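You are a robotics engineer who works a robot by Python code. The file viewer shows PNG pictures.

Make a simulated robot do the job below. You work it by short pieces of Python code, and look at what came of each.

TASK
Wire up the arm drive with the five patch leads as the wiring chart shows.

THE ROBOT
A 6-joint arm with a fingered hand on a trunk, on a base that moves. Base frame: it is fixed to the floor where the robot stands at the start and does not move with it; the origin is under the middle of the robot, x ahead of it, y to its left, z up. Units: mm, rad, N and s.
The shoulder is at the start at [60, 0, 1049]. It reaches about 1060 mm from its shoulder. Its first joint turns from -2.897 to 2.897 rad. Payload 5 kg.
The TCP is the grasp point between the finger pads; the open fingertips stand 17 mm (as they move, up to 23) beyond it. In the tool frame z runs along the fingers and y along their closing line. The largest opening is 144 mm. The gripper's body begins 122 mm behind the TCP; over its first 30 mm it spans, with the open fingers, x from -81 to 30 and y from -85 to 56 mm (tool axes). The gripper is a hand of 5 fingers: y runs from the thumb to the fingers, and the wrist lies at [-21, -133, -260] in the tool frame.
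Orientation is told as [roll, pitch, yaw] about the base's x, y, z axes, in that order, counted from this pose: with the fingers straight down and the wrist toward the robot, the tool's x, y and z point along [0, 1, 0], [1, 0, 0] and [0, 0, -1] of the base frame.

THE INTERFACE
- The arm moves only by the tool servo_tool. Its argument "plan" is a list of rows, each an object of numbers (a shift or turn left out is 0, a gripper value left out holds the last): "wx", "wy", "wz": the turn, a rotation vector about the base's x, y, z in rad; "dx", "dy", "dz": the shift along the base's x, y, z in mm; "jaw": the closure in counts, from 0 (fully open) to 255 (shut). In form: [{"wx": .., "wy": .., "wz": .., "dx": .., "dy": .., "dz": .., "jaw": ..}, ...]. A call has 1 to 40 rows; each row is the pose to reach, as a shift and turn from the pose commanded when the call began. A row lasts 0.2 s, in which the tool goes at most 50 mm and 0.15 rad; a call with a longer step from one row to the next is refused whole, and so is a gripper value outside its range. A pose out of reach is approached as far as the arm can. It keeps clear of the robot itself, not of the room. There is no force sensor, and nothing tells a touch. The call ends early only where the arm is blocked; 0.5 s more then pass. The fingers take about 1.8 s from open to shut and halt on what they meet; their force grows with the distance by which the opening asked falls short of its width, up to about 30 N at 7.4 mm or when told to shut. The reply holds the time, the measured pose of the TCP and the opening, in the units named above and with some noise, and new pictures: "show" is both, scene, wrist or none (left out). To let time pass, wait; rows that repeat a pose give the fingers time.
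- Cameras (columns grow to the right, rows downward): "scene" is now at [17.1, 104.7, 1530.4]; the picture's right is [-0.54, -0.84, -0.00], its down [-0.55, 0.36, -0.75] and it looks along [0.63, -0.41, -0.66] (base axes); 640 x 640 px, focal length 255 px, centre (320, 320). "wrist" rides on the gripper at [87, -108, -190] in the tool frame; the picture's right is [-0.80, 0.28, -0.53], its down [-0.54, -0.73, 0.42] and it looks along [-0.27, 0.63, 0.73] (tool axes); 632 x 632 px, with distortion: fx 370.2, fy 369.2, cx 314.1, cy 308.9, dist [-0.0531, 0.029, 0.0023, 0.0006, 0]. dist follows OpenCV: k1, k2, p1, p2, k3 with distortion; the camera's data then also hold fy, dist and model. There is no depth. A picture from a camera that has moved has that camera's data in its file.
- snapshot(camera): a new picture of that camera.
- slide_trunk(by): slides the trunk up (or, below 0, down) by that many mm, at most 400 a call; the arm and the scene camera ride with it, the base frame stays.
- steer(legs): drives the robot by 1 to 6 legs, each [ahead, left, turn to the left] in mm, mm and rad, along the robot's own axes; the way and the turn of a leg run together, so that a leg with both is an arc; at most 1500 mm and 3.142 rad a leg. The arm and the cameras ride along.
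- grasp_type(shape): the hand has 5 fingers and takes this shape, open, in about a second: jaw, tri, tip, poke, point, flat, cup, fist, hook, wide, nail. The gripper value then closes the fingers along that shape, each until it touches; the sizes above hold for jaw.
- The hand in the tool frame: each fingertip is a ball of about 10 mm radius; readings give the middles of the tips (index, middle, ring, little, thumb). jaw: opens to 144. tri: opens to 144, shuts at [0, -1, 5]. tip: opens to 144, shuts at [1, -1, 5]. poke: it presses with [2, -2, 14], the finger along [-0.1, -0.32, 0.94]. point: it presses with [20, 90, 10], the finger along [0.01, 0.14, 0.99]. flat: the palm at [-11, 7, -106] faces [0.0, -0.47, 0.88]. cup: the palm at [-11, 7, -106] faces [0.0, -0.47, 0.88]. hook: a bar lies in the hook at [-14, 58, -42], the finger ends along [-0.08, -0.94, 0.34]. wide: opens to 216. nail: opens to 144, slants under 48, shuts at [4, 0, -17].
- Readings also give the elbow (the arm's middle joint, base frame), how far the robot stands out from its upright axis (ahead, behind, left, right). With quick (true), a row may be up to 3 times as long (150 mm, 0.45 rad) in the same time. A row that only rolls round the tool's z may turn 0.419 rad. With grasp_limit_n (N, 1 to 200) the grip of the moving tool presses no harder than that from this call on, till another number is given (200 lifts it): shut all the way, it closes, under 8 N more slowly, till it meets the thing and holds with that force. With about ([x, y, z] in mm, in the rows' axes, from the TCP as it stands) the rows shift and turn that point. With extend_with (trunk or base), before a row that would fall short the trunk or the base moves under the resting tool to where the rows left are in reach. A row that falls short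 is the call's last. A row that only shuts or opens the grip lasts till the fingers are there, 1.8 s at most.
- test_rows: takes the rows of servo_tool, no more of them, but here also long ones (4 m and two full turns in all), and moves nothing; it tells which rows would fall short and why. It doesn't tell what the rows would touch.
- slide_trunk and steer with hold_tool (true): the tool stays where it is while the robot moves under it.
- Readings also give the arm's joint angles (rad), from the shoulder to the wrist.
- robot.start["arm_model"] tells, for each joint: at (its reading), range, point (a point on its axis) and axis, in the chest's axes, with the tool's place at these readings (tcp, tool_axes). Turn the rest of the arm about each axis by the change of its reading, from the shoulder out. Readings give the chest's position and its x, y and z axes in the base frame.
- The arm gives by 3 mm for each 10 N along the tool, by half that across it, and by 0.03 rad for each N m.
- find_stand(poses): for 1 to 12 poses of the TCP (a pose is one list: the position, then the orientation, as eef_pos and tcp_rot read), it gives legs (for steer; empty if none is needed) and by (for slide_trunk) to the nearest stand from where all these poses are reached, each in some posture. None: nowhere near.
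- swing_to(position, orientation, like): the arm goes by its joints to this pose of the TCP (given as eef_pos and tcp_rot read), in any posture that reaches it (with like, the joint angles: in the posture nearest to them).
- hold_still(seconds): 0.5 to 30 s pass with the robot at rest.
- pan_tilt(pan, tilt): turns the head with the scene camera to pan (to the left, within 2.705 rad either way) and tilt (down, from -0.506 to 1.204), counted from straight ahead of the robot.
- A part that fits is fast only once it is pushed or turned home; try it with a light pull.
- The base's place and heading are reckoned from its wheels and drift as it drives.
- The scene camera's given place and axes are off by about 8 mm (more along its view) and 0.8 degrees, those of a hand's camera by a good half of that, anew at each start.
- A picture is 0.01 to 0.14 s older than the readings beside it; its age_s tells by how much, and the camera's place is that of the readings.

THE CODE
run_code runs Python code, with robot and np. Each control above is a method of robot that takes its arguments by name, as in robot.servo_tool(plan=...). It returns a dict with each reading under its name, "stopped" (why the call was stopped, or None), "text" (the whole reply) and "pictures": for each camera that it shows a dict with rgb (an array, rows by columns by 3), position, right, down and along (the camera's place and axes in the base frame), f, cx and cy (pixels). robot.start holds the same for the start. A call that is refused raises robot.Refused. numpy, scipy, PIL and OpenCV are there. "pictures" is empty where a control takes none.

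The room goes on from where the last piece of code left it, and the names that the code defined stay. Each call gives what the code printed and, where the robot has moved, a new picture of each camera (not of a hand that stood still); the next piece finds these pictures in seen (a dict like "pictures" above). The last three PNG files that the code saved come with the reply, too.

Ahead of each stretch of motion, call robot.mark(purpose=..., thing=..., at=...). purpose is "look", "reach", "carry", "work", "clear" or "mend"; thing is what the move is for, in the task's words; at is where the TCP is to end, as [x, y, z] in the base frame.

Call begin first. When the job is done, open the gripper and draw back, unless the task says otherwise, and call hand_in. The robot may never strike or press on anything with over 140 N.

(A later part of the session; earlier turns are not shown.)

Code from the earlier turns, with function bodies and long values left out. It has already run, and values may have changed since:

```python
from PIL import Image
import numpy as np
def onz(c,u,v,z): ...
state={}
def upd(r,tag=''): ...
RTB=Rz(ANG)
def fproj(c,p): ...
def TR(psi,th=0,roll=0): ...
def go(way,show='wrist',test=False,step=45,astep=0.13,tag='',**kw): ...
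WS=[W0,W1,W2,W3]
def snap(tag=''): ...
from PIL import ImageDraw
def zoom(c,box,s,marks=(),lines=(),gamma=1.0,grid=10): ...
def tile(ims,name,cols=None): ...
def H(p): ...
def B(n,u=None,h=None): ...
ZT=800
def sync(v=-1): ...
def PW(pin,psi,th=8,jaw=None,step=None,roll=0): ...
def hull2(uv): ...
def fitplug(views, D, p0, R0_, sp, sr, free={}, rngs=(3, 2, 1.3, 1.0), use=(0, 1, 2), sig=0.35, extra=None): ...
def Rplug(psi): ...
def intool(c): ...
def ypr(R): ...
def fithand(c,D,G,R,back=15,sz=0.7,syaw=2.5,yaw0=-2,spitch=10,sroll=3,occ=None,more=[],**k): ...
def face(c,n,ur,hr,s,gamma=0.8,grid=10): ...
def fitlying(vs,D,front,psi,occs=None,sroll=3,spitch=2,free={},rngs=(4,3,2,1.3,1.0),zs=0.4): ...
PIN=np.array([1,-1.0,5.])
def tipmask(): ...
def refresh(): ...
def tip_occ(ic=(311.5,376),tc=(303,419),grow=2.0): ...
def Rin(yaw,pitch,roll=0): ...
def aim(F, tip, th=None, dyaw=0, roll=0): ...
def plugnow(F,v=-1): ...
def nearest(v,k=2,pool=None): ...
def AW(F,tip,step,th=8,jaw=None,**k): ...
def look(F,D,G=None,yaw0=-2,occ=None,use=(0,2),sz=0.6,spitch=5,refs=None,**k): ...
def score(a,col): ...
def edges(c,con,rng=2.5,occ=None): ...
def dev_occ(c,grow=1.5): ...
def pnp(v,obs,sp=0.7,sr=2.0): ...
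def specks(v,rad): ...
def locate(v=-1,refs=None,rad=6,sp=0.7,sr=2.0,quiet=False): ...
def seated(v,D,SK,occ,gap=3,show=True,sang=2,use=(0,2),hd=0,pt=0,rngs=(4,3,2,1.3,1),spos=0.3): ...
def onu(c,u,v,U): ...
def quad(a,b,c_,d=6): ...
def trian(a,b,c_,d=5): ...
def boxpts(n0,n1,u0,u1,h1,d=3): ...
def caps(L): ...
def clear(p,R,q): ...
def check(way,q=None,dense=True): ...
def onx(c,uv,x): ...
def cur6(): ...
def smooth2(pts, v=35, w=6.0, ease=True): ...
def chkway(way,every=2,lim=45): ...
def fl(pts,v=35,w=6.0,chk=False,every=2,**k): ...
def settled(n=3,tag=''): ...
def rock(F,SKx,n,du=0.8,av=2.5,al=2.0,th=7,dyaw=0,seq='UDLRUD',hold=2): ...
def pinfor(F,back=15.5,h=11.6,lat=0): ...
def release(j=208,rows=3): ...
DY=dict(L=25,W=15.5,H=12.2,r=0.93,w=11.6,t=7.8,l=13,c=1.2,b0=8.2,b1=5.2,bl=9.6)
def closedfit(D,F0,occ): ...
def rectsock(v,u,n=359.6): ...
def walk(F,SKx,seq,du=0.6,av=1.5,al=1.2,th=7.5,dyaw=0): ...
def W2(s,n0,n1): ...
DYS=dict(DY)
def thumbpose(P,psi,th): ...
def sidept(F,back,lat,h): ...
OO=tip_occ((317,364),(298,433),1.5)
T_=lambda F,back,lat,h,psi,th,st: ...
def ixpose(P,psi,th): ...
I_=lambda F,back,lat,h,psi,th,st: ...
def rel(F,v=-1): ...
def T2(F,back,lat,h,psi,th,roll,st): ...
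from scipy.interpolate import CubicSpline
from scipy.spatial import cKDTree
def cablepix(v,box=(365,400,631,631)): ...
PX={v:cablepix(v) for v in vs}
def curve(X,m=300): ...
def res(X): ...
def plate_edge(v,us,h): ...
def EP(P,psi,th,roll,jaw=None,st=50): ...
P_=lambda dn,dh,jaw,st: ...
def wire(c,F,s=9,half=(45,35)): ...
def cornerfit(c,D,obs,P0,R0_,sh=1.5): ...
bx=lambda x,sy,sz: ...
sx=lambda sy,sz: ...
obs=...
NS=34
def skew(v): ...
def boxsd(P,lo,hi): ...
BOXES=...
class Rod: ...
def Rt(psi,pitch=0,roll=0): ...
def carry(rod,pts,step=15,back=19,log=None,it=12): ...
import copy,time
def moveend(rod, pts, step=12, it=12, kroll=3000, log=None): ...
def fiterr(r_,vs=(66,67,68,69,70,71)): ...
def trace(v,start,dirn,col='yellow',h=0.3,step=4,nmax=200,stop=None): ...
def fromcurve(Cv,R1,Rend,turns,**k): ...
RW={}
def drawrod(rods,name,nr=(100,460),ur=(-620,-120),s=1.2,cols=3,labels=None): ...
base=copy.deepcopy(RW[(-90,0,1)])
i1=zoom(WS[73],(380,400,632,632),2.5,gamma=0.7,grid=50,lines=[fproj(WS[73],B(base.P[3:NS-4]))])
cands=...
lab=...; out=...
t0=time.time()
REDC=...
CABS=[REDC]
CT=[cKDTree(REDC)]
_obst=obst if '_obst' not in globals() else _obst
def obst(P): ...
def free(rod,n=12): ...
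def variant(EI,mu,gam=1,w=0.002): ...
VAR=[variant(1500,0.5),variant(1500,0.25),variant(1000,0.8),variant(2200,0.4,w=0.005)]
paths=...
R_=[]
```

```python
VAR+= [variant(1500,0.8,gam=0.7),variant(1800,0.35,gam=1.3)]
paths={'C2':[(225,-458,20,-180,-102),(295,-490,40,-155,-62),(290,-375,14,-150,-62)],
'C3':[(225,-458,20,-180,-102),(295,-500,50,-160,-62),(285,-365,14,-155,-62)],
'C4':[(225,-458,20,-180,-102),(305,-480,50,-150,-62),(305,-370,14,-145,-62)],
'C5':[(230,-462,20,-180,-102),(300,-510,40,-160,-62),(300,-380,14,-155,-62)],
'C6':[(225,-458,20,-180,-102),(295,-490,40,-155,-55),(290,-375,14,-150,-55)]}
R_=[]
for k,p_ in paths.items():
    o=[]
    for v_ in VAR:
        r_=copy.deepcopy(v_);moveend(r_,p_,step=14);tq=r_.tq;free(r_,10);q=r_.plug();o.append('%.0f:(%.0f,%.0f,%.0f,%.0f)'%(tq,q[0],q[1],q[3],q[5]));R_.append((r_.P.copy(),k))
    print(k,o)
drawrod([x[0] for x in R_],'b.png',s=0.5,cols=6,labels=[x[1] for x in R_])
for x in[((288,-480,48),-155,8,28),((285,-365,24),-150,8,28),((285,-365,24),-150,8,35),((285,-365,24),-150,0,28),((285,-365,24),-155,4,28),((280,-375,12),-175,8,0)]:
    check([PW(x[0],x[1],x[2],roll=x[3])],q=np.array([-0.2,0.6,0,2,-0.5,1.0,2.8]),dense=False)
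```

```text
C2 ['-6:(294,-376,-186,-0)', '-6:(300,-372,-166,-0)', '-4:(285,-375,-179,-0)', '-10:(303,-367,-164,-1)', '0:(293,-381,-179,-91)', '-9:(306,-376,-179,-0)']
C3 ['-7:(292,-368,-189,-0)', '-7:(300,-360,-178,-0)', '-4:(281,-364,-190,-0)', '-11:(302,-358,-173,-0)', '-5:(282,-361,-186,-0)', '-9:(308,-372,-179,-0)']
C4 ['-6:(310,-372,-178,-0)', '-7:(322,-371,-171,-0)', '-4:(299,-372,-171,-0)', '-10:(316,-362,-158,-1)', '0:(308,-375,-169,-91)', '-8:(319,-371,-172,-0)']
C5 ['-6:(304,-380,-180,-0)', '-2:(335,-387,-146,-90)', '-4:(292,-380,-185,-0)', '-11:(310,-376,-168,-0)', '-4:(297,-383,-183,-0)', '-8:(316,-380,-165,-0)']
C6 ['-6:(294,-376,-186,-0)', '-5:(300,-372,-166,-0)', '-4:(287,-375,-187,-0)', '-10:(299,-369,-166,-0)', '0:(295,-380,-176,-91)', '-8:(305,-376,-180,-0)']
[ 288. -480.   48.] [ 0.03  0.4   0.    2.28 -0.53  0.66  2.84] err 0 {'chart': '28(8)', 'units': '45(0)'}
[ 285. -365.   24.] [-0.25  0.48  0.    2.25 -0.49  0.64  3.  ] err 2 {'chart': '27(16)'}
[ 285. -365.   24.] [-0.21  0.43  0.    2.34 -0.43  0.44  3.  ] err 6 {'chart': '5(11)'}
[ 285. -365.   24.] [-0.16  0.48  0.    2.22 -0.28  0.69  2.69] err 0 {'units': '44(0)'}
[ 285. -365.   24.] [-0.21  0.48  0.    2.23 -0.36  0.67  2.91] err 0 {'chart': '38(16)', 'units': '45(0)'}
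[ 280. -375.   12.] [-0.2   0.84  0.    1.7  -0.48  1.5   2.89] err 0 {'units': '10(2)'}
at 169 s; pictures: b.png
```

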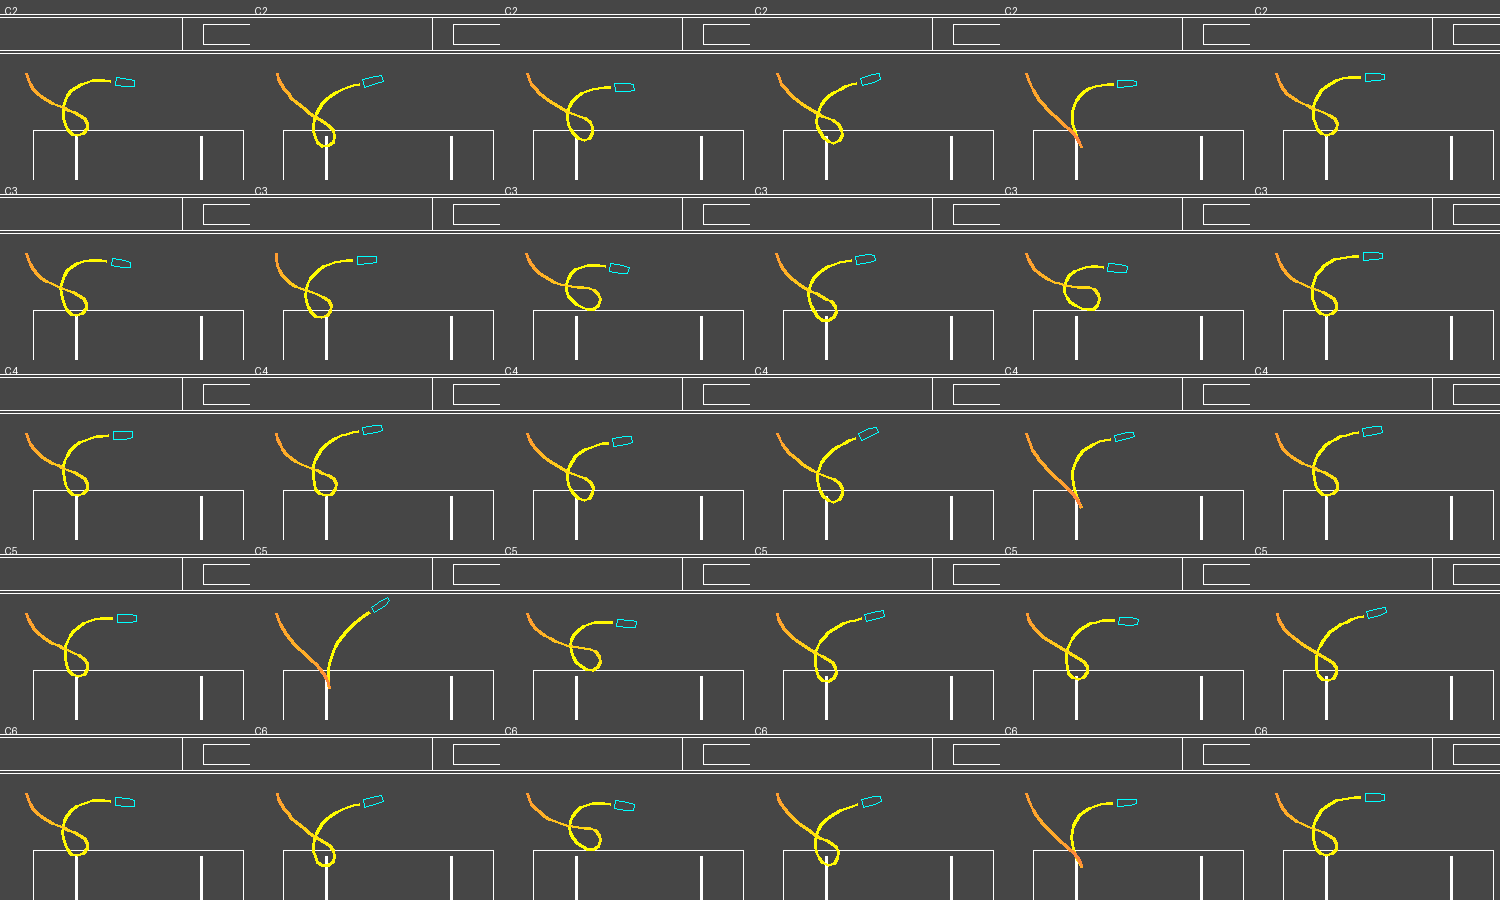

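```python
sync();a=cur6();print(np.round(a,1))
Fq=out[1] if isinstance(out[1],dict) else cornerfit(WS[74],DYS,obs,onz(WS[74],284.5,381,ZT+7.9),Rplug(-184),sh=0.5)
cq=H(Fq['p']-14*Fq['R'][:,0]);print(cq)
R=TR(-185,8,-26);p=B(cq)-R@np.array([0.5,1.0,15.6]);g=H(p+R@PIN);print(g)
g[2]=16.6
check([PW(g,-185,8,roll=-26)],dense=False)
state['jaw']=None
r=go([PW((a[0]-1,a[1],a[2]+1),a[3],8,jaw=214,roll=-28,step=3),PW(g,-185,8,jaw=214,roll=-26,step=3.5)],tag='yel2 straddle2')
print(r['fingertips']);c=settled();locate(refs=[73,74],rad=8,sp=1.0,sr=3)
wire(c,Fq).save('a.png')
```

```text
[ 214.4 -436.7   17.1 -178.8    8.2  -29. ]
[ 199.9 -449.6    8.1] psi -188.0 pitch 3.5 roll -25.9 cost 11.9
[ 201.82  -435.76     7.252]
[ 208.302 -435.616   15.888]
[ 208. -436.   17.] [-0.01  1.07  0.    1.5  -0.67  2.07  2.61] err 0 {'units': '24(11)'}
t 170.4 T [ 209.4 -434.    23.8] err [-0.3  0.2  2.5] [ 3. -6.  1.] w 24.8 q [-0.014, 1.058, 0.0, 1.501, -0.672, 2.07, 2.611]
W 75
[[0.5, 19.4, 5.9], [-11.6, -2.6, -83.1], [-36.5, -6.2, -92.9], [-53.6, -7.0, -100.1], [0.6, -20.2, 2.2]]
settled after 1 d 0.0061
locate 75 specks 4 obs 21 med 0.71 dp [ 1.463  0.569 -0.602 -0.972 -1.326  0.513] sd [0.142 0.219 0.282 1.278 2.355 0.914]
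pin [ 210.1  -435.99   19.28] psi 171.38 th 7.81 roll 25.39
at 170 s; pictures: scene, wrist, a.png
```

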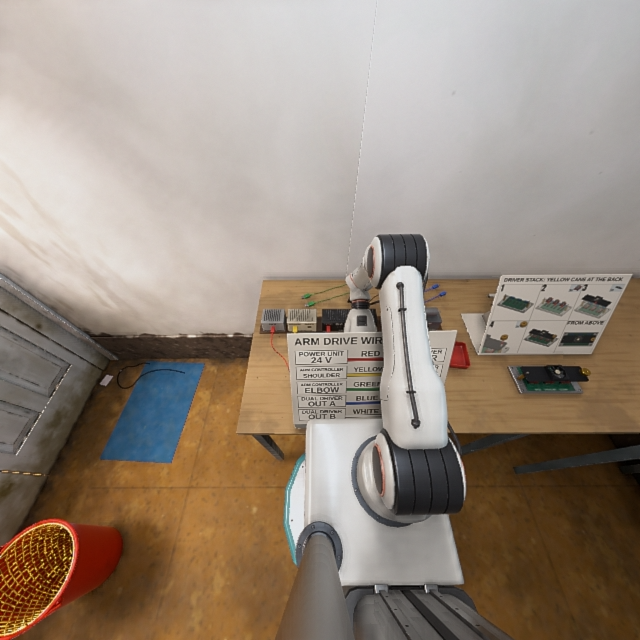

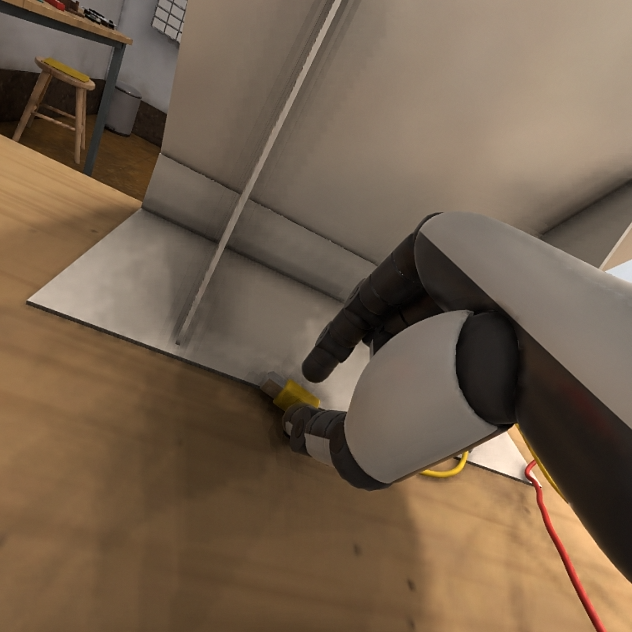

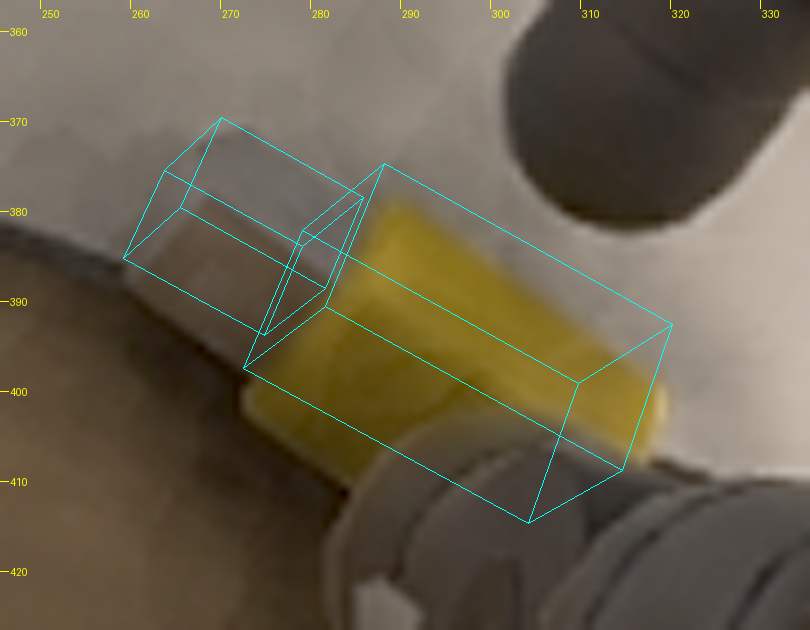

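```python
c=WS[75]
obs2=[(bx(0,-1,1),(289,378.5)),(bx(0,1,1),(284.5,387)),(bx(0,1,-1),(272.5,401)),(bx(-1,-1,1),(320,399.5)),(sx(1,1),(268.5,378)),(sx(1,-1),(259.5,387.5))]
Fq=cornerfit(c,DYS,obs2,onz(c,281.5,389,ZT+6.1),Rplug(-192),sh=0.5)
Fq=fitplug([(c,tip_occ((315,368),(300,423),1.5))],DYS,Fq['p'],Fq['R'],[3,3,0.7],[5,3,6],rngs=(2,1.3,1),use=(0,2))
X=RTB.T@Fq['R'];print(H(Fq['p']).round(1),'psi %.1f pitch %.1f roll %.1f'%(np.degrees(np.arctan2(X[1,0],X[0,0]))-90,np.degrees(np.arcsin(X[2,0])),np.degrees(np.arcsin(X[2,1]))))
wire(c,Fq).save('a.png')
```

```text
[ 200.6 -448.5    6.3] psi -198.8 pitch 3.7 roll -2.1 cost 15.6
[ 200.8 -448.5    6.1] psi -196.6 pitch 4.9 roll -2.9
at 170 s; pictures: a.png
```

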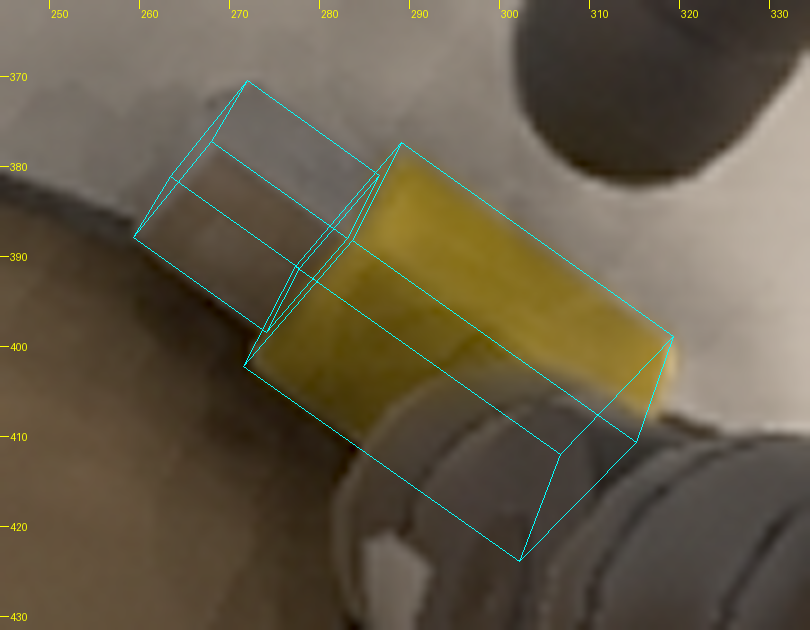

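```python
sync();g=np.array([210.0,-435.5,15.6])
check([PW(g,-193,8,roll=-11)],dense=False)
state['jaw']=None
r=go([PW(g,-193,8,jaw=214,roll=-11,step=3.5)],tag='yel2 straddle3',astep=0.11,show='none')
w=(state['pc'],state['Rc'],255);state['jaw']=None
r=go([w,w],tag='yel2 close side2',grasp_limit_n=15)
print(r['fingertips']);c=settled();locate(refs=[72,73,75],rad=8,sp=1.0,sr=3)
FS3=fithand(c,DYS,np.array([0,0,13.0]),Rin(0,8,10),sz=1.0,syaw=20,spitch=4,sroll=8,occ=tip_occ((312,374),(302,417),1.5),use=(0,2),rngs=(5,3,2,1.3,1));plugnow(FS3)
wire(intool(c),FS3).save('a.png')
```

```text
[ 210. -435.   16.] [ 0.02  0.86  0.    1.75 -0.43  1.65  2.88] err 0 {}
t 171.5 T [ 207.6 -431.3   20.4] err [-2.2  3.  -0.1] [ 1. -2. -1.] w 20.0 q [0.009, 0.86, 0.0, 1.751, -0.419, 1.644, 2.88]
t 173.0 T [ 208.3 -431.8   18.2] err [-1.7  2.4 -2.3] [ 3. -3. -1.] w 12.6 q [0.01, 0.864, 0.0, 1.747, -0.419, 1.644, 2.878]
W 76
[[1.9, 12.9, 5.4], [-13.2, -4.5, -76.6], [-35.3, -9.2, -87.6], [-50.9, -9.2, -96.1], [-0.1, -14.8, 3.0]]
settled after 1 d 0.0028
locate 76 specks 4 obs 23 med 0.65 dp [ 0.165 -0.791 -0.004  1.591 -0.72   0.015] sd [0.13  0.229 0.4   1.614 2.734 1.04 ]
pin [ 208.68 -434.74   14.  ] psi 165.40 th 7.69 roll 10.84
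G [-1.03  1.06 13.28] tip [26.91  0.43 15.05] ypr [-1.3  3.6  5.6] sd [0.35 0.86 1.12 2.07 2.72 2.22] cost 6/27
tip [ 199.34 -460.24    7.95] heading left -102.5 pitch up 3.9 roll -5.4
at 173 s; pictures: scene, wrist, a.png
```

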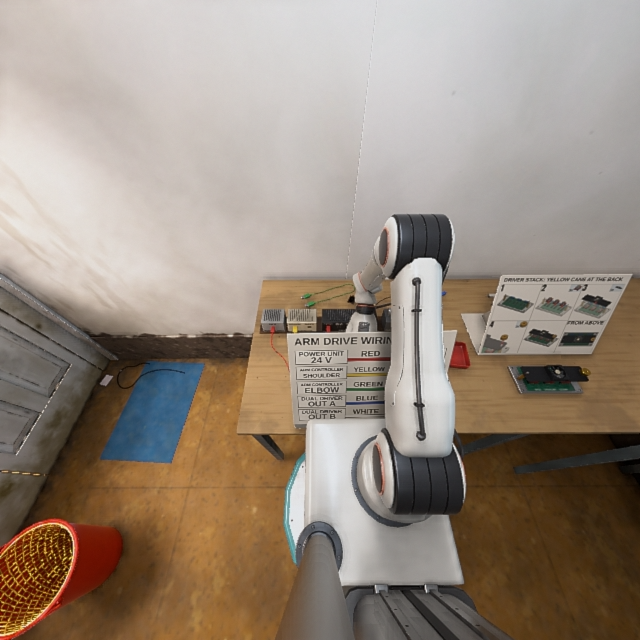

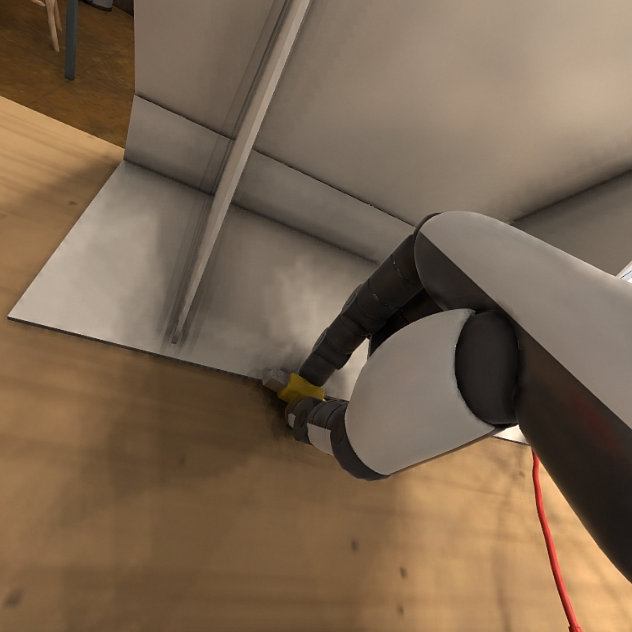

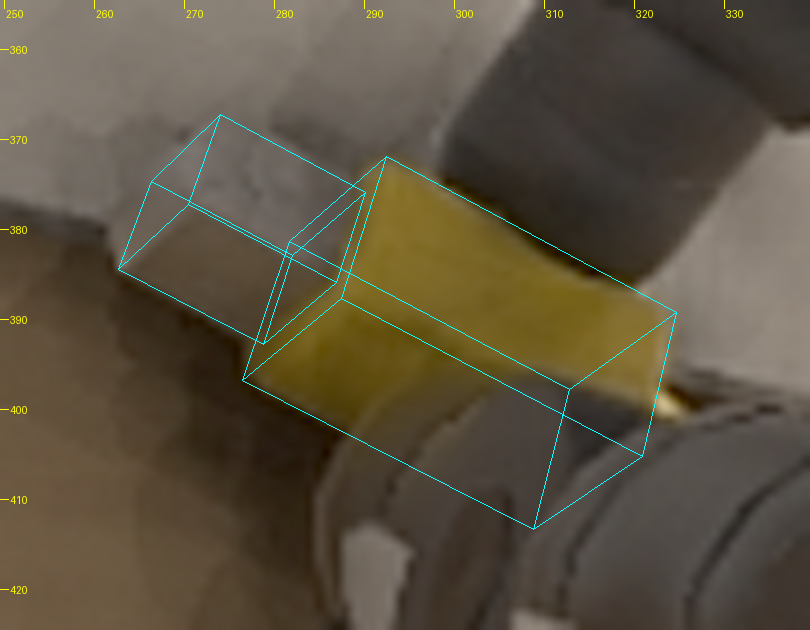

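```python
sync()
pts=[(226,-445,28,-184,6,-5),(290,-488,58,-160,4,22),(285,-430,50,-156,4,22),(279,-353,33,-155,4,22)]
fl(pts,v=30,w=6,chk=True,every=2)
r=fl(pts,v=30,w=6,tag='yel2 loop');print(r['fingertips']);c=settled();locate(refs=[46,63,49],rad=8,sp=1.0,sr=3)
```

```text
15 rows
0 [ 211. -436.   16.] [ 0.01  0.85  0.    1.76 -0.43  1.62  2.87] err 0 {}
2 [ 227. -446.   29.] [-0.01  0.76  0.    1.83 -0.47  1.53  2.83] err 0 {}
4 [ 251. -462.   41.] [-0.02  0.63  0.    1.95 -0.49  1.31  2.81] err 0 {}
6 [ 277. -479.   53.] [ 0.02  0.51  0.    2.08 -0.48  1.06  2.77] err 0 {'chart': '40(8)'}
8 [ 290. -488.   58.] [ 0.06  0.45  0.    2.15 -0.47  0.91  2.7 ] err 0 {'chart': '40(8)', 'units': '41(0)'}
10 [ 286. -438.   51.] [-0.06  0.45  0.    2.17 -0.46  0.88  2.75] err 0 {'units': '44(0)'}
12 [ 281. -381.   40.] [-0.19  0.48  0.    2.16 -0.42  0.87  2.84] err 0 {}
14 [ 279. -353.   33.] [-0.26  0.51  0.    2.14 -0.39  0.87  2.88] err 0 {'chart': '34(8)'}
t 176.5 T [ 274.5 -351.9   37.9] err [-1.2  1.3  0.7] [-2.  2. -2.] w 10.9 q [-0.264, 0.51, 0.0, 2.136, -0.396, 0.878, 2.885]
W 77
[[0.7, 14.2, 4.9], [-11.5, -2.9, -83.1], [-34.7, -5.8, -93.0], [-52.2, -8.2, -101.4], [-0.6, -15.3, 3.6]]
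settled after 1 d 0.0060
locate 77 specks 7 obs 17 med 0.28 dp [-1.238 -0.21  -0.09  -1.219  0.459  1.375] sd [0.183 0.125 0.414 1.567 2.567 0.712]
pin [ 277.55 -353.68   32.69] psi -153.39 th 4.15 roll -21.63
at 177 s; pictures: scene, wrist
```

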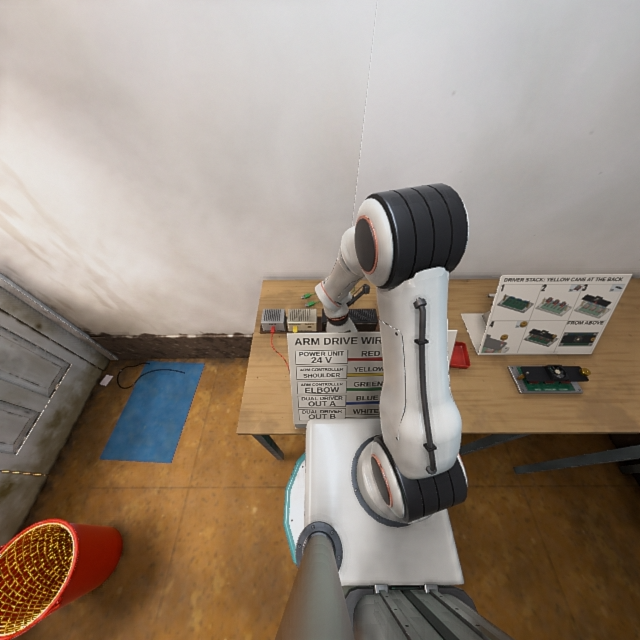

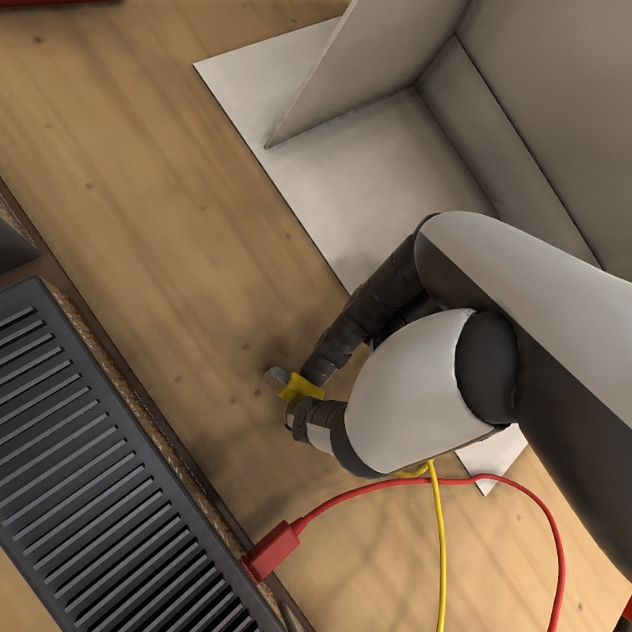

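```python
c=WS[77];F_=fithand(c,DYS,FS3['G'],FS3['R'],sz=0.7,syaw=20,spitch=4,sroll=5,occ=tip_occ((312,374),(302,417),1.5),use=(0,2));plugnow(F_)
f_=H(c['tp']+c['tR']@F_['p']);print(f_)
ims=[];RV=[]
for v_ in VAR:
    r_=copy.deepcopy(v_);moveend(r_,[(206,-448,8,-193,-95),(225,-458,20,-183,-87),(295,-500,50,-160,-60),(290,-442,42,-156,-60),(*f_,-158,-61)],step=14);RV.append(r_);print(round(r_.tq,1),r_.P[10:26,2].max().round())
    ims.append(zoom(c,(330,380,560,632),2.2,gamma=0.8,grid=50,lines=[fproj(c,B(r_.P[2:NS]))]))
tile(ims,'a.png',cols=3)
zoom(c,(360,430,470,520),9,gamma=0.8).save('b.png')
```

```text
G [-1.25  1.08 13.24] tip [26.64  2.55 15.24] ypr [3.  4.1 7.7] sd [0.35 0.65 1.   2.41 2.8  2.12] cost 2/28
tip [ 289.11 -377.37   23.75] heading left -66.3 pitch up -0.8 roll 29.4
[ 283.888 -365.469   23.923]
-8.1 17.0
-7.8 16.0
-5.4 19.0
-11.2 15.0
-5.4 23.0
-11.2 16.0
at 177 s; pictures: a.png, b.png
```

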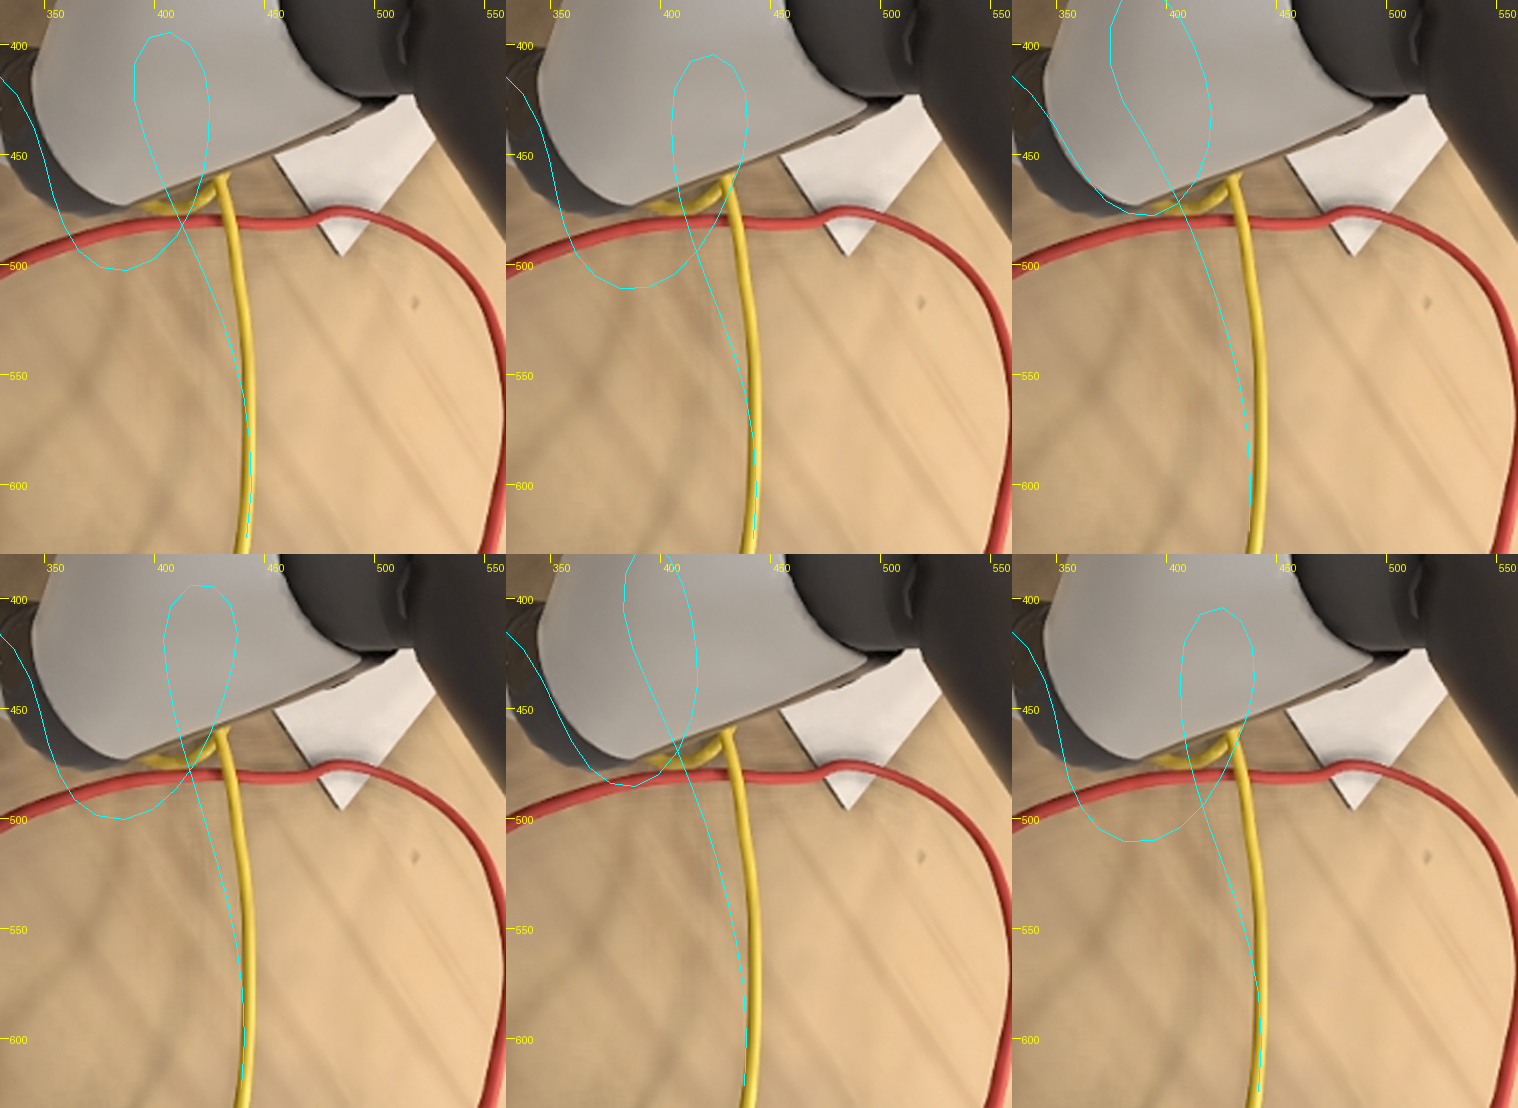

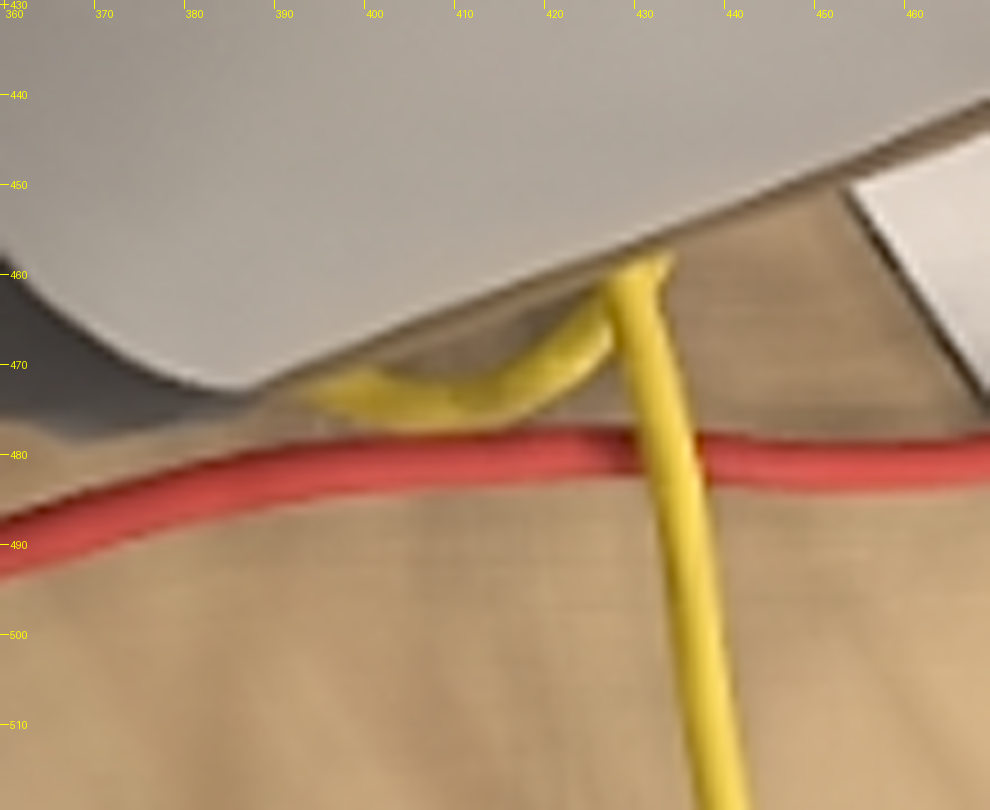

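```python
sync()
way=[PW((266,-358,25),-157,4,roll=22,step=9),PW((264,-359,20.5),-158,4,roll=22,step=4)]
check(way,dense=False)
r=go(way,tag='yel2 lower',show='none')
state['jaw']=None
r=go([PW((264,-359,22),-158,4,roll=22,jaw=194),PW((263,-359,25.5),-158,4,roll=22,jaw=194),PW((262,-359,26),-158,4,roll=22,jaw=194)],tag='yel2 drop')
print(r['fingertips']);c=settled();locate(refs=[77],rad=8,sp=1.0,sr=3)
zoom(c,(250,340,360,450),8,gamma=0.7).save('a.png')
```

```text
[ 266. -358.   25.] [-0.25  0.51  0.    2.18 -0.38  0.83  2.92] err 0 {'chart': '30(9)'}
[ 264. -359.   20.] [-0.25  0.52  0.    2.18 -0.37  0.82  2.94] err 0 {'chart': '28(9)'}
t 177.9 T [ 261.2 -356.8   24.1] err [ 0.6  2.  -0.6] [-1. -3.  4.] w 12.9 q [-0.257, 0.518, 0.0, 2.173, -0.37, 0.819, 2.939]
t 179.0 T [ 259.7 -357.4   29.7] err [ 1.   1.2 -0.5] [-1. -2.  2.] w 29.1 q [-0.257, 0.503, 0.0, 2.182, -0.372, 0.831, 2.934]
W 78
[[1.1, 24.9, 5.9], [-12.1, -5.8, -78.4], [-35.1, -5.8, -88.5], [-51.6, -10.0, -96.0], [0.7, -25.0, 3.8]]
settled after 3 d 0.0033
locate 78 specks 4 obs 31 med 0.22 dp [-0.197 -0.325 -0.424 -0.156  1.27  -0.004] sd [0.113 0.092 0.251 1.375 2.126 0.78 ]
pin [ 262.92 -359.4    25.43] psi -156.12 th 4.14 roll -21.94
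at 179 s; pictures: scene, wrist, a.png
```

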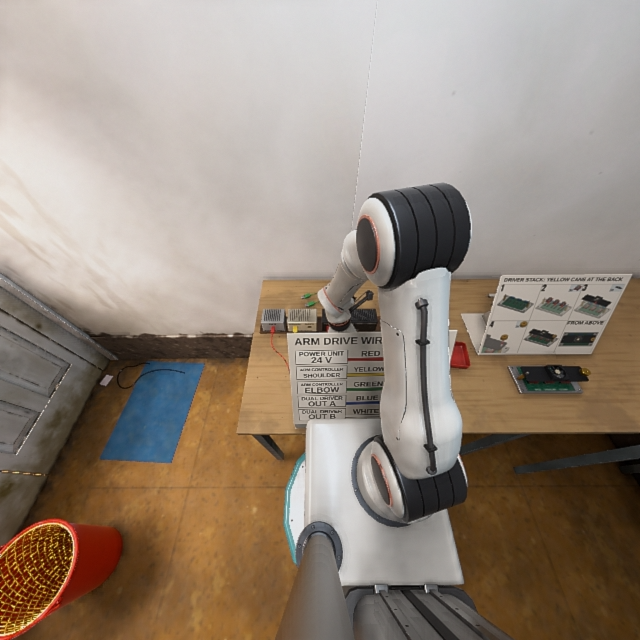

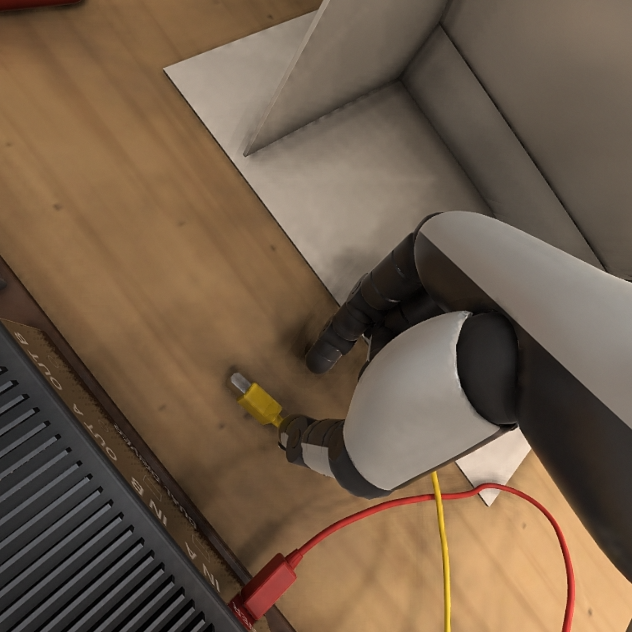

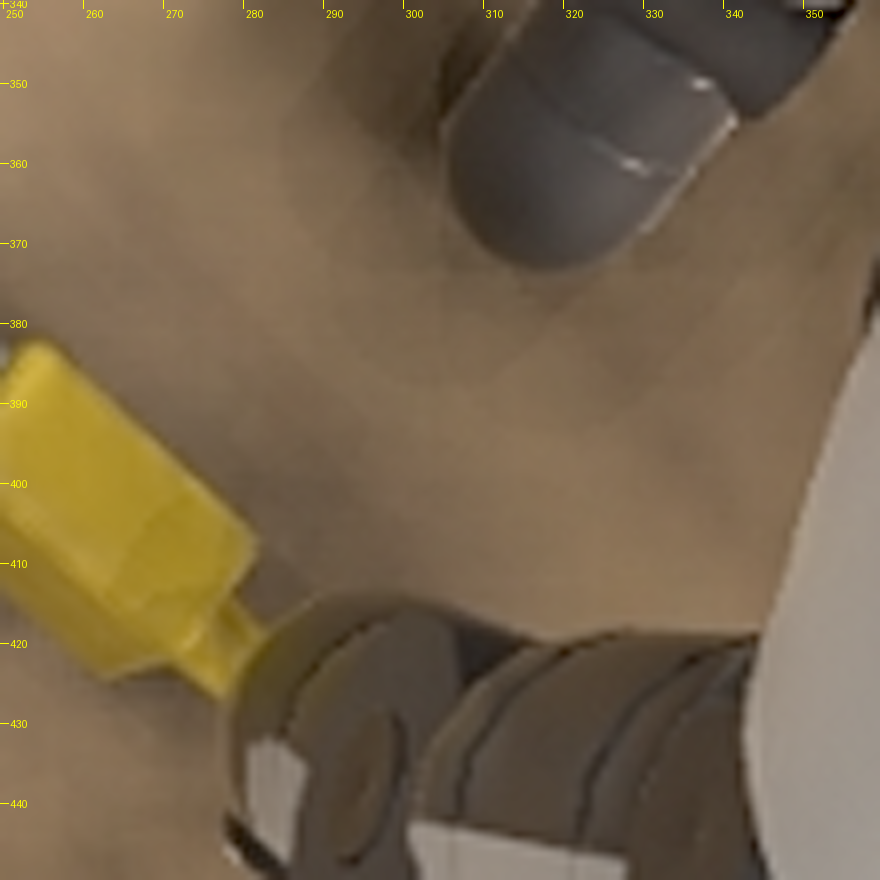

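```python
c=WS[78];a=H(onz(c,250,386,ZT+13.8));b=H(onz(c,277.5,412.5,ZT+13.8));d=a-b;ps=np.degrees(np.arctan2(d[1],d[0]))-90;print(a,b,ps)
Fs9=fitlying([78],DYS,a,ps,occs=[OO],sroll=8,zs=0.5,rngs=(3,2,1.3,1.0));Ff=fitlying([78],DY,a,ps,occs=[OO],sroll=3,zs=0.5,rngs=(3,2,1.3,1.0))
tile([wire(c,Fs9,8,(40,35)),wire(c,Ff,8,(40,35))],'a.png')
tile([face(WS[v],359.6,(-500,-280),(5,75),6,gamma=0.6) for v in(77,78)],'b.png',cols=1)
```

```text
[ 287.32  -383.996   13.8  ] [ 283.61  -359.443   13.8  ] -171.4067845604307
front [ 288.79 -382.31    6.02] psi -170.1 pitch up -0.7 roll -3.7 cost 12/87 {}
front [ 287.45 -382.68    4.32] psi -176.7 pitch up 0.6 roll -6.7 cost 22/62 {}
at 179 s; pictures: a.png, b.png
```

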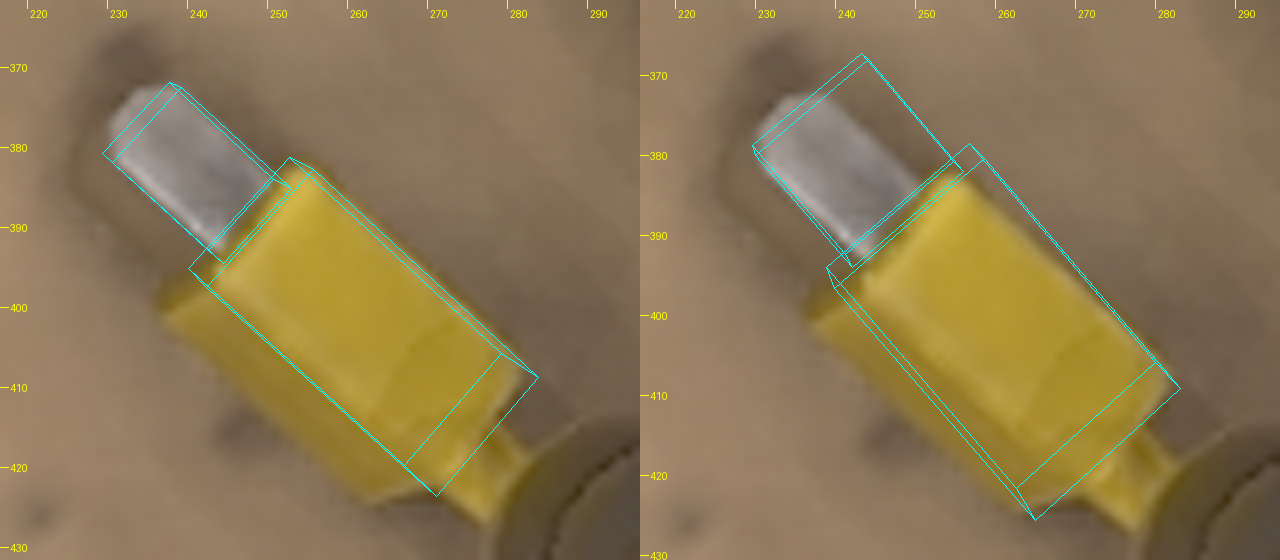

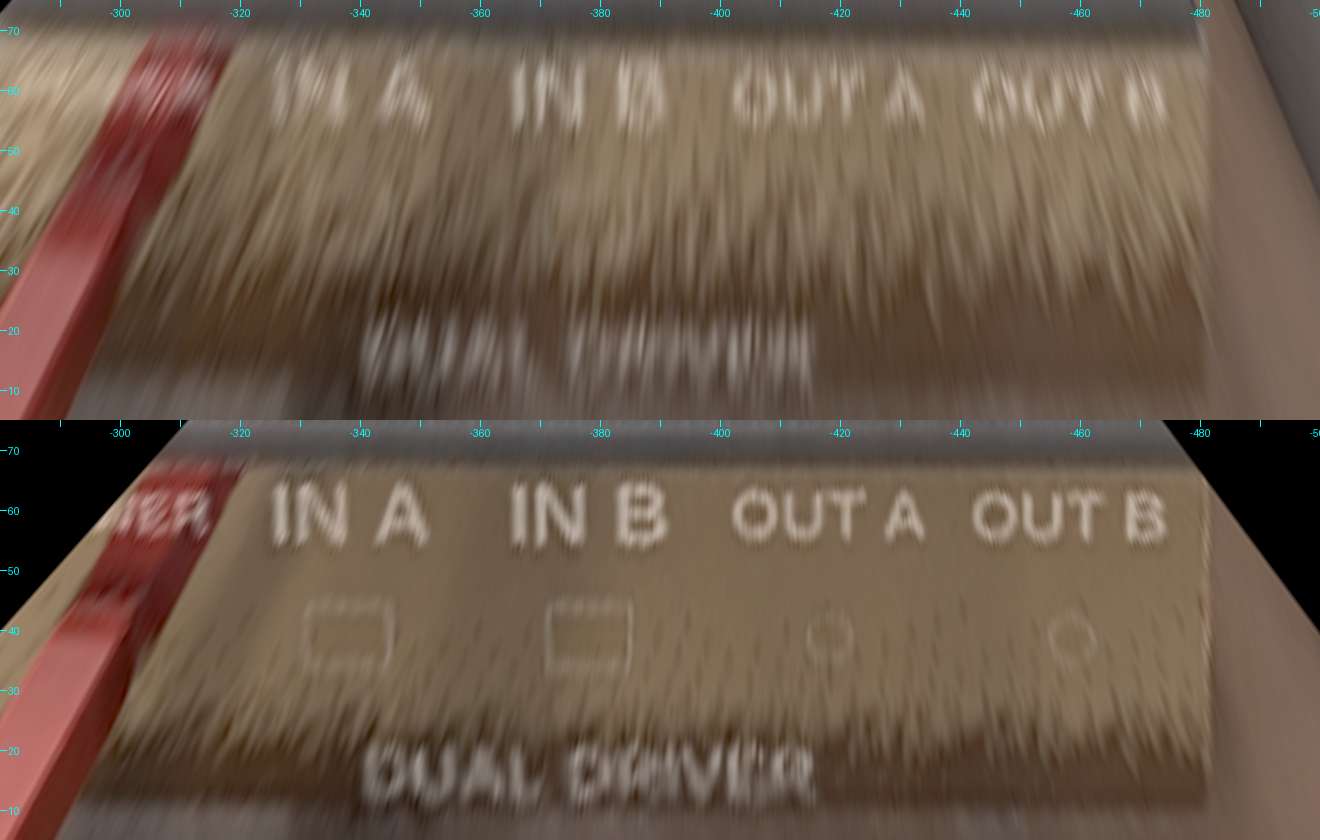

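```python
SKA=np.array([359.6,-338.1,39.9]);SKB=np.array([359.6,-378.2,39.9]);SKOA=np.array([359.6,-418.3,39.9]);SKOB=np.array([359.6,-458.4,39.9])
print(H(c['position']))
obs3=[(bx(0,-1,1),(254.3,381.7)),(bx(0,1,1),(243,396)),(bx(0,1,-1),(236,400)),(bx(-1,-1,1),(282,408)),(bx(-1,1,1),(270.5,422.5)),(bx(-1,1,-1),(262.5,425)),(sx(1,1),(230.3,380)),(sx(-1,1),(237.5,371.7))]
Fq=cornerfit(c,DYS,obs3,B(288,-383,7.5),Rplug(-171),sh=3)
wire(c,Fq,12,(40,35)).save('a.png')
zoom(c,(215,355,305,440),12,gamma=0.7).save('b.png')
print('thumb',H(c['tp']+c['tR']@[0.7,-25,3.8]),'nail',H(c['tp']+c['tR']@[0.7,-23,19.4]))
```

```text
[ 314.691 -415.799  252.73 ]
[ 291.3 -383.4    9.8] psi -171.4 pitch -3.5 roll 15.5 cost 9.5
thumb [ 282.716 -350.203   35.482] nail [ 286.826 -349.712   20.309]
at 179 s; pictures: a.png, b.png
```

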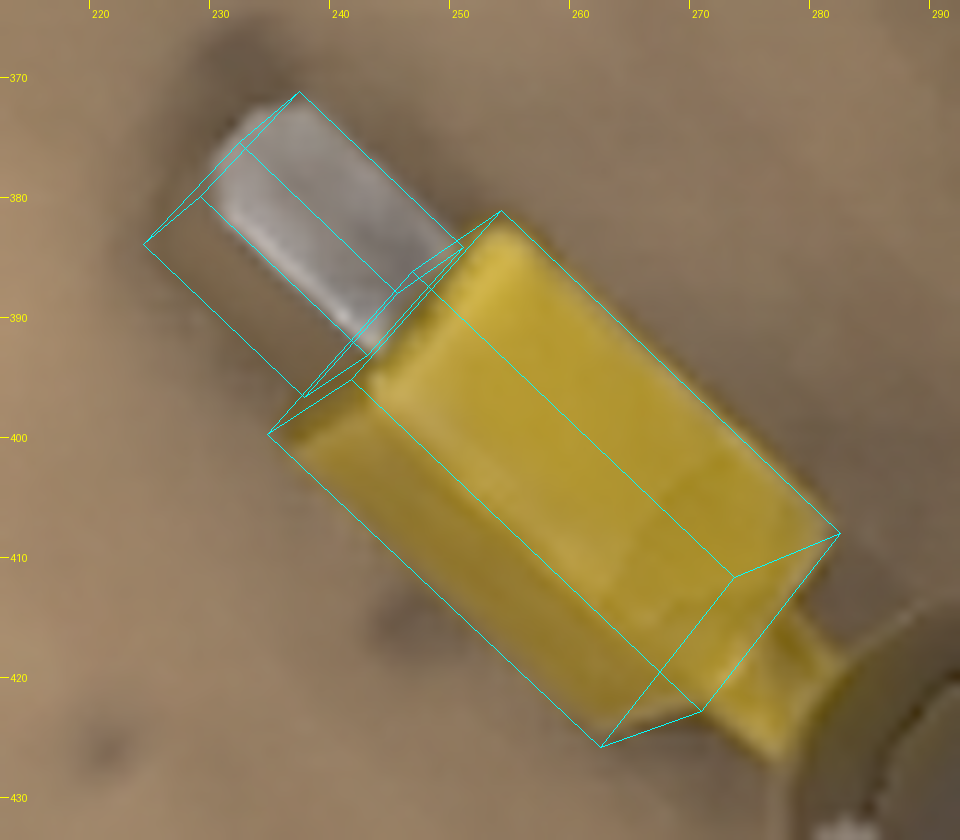

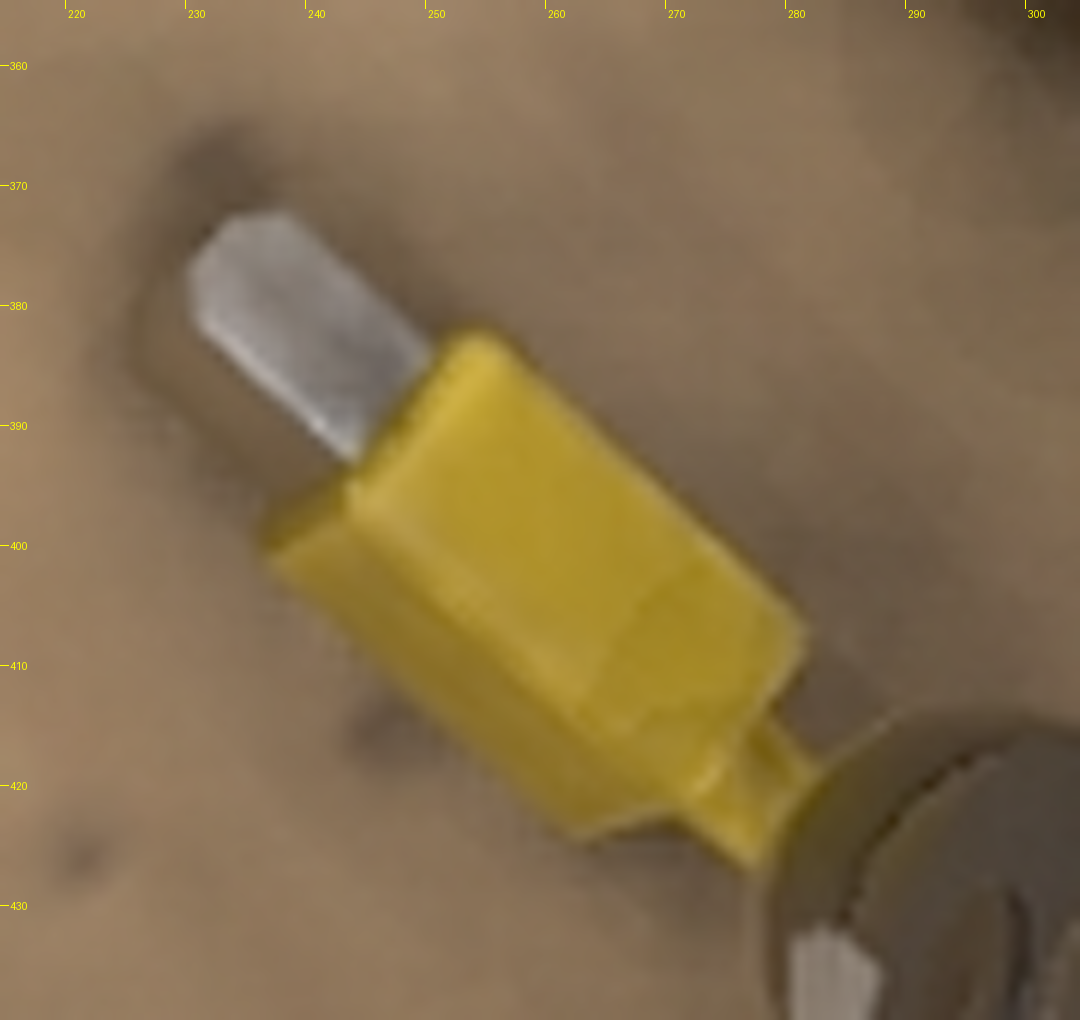

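```python
r=upd(robot.hold_still(seconds=1.5));print(r['time_s'])
c2=snap('wait');settled()
tile([zoom(WS[v],(215,355,305,440),8,gamma=0.7) for v in(78,79)],'a.png')
```

```text
180.6
W 79
settled after 1 d 0.0031
at 181 s; pictures: scene, wrist, a.png
```

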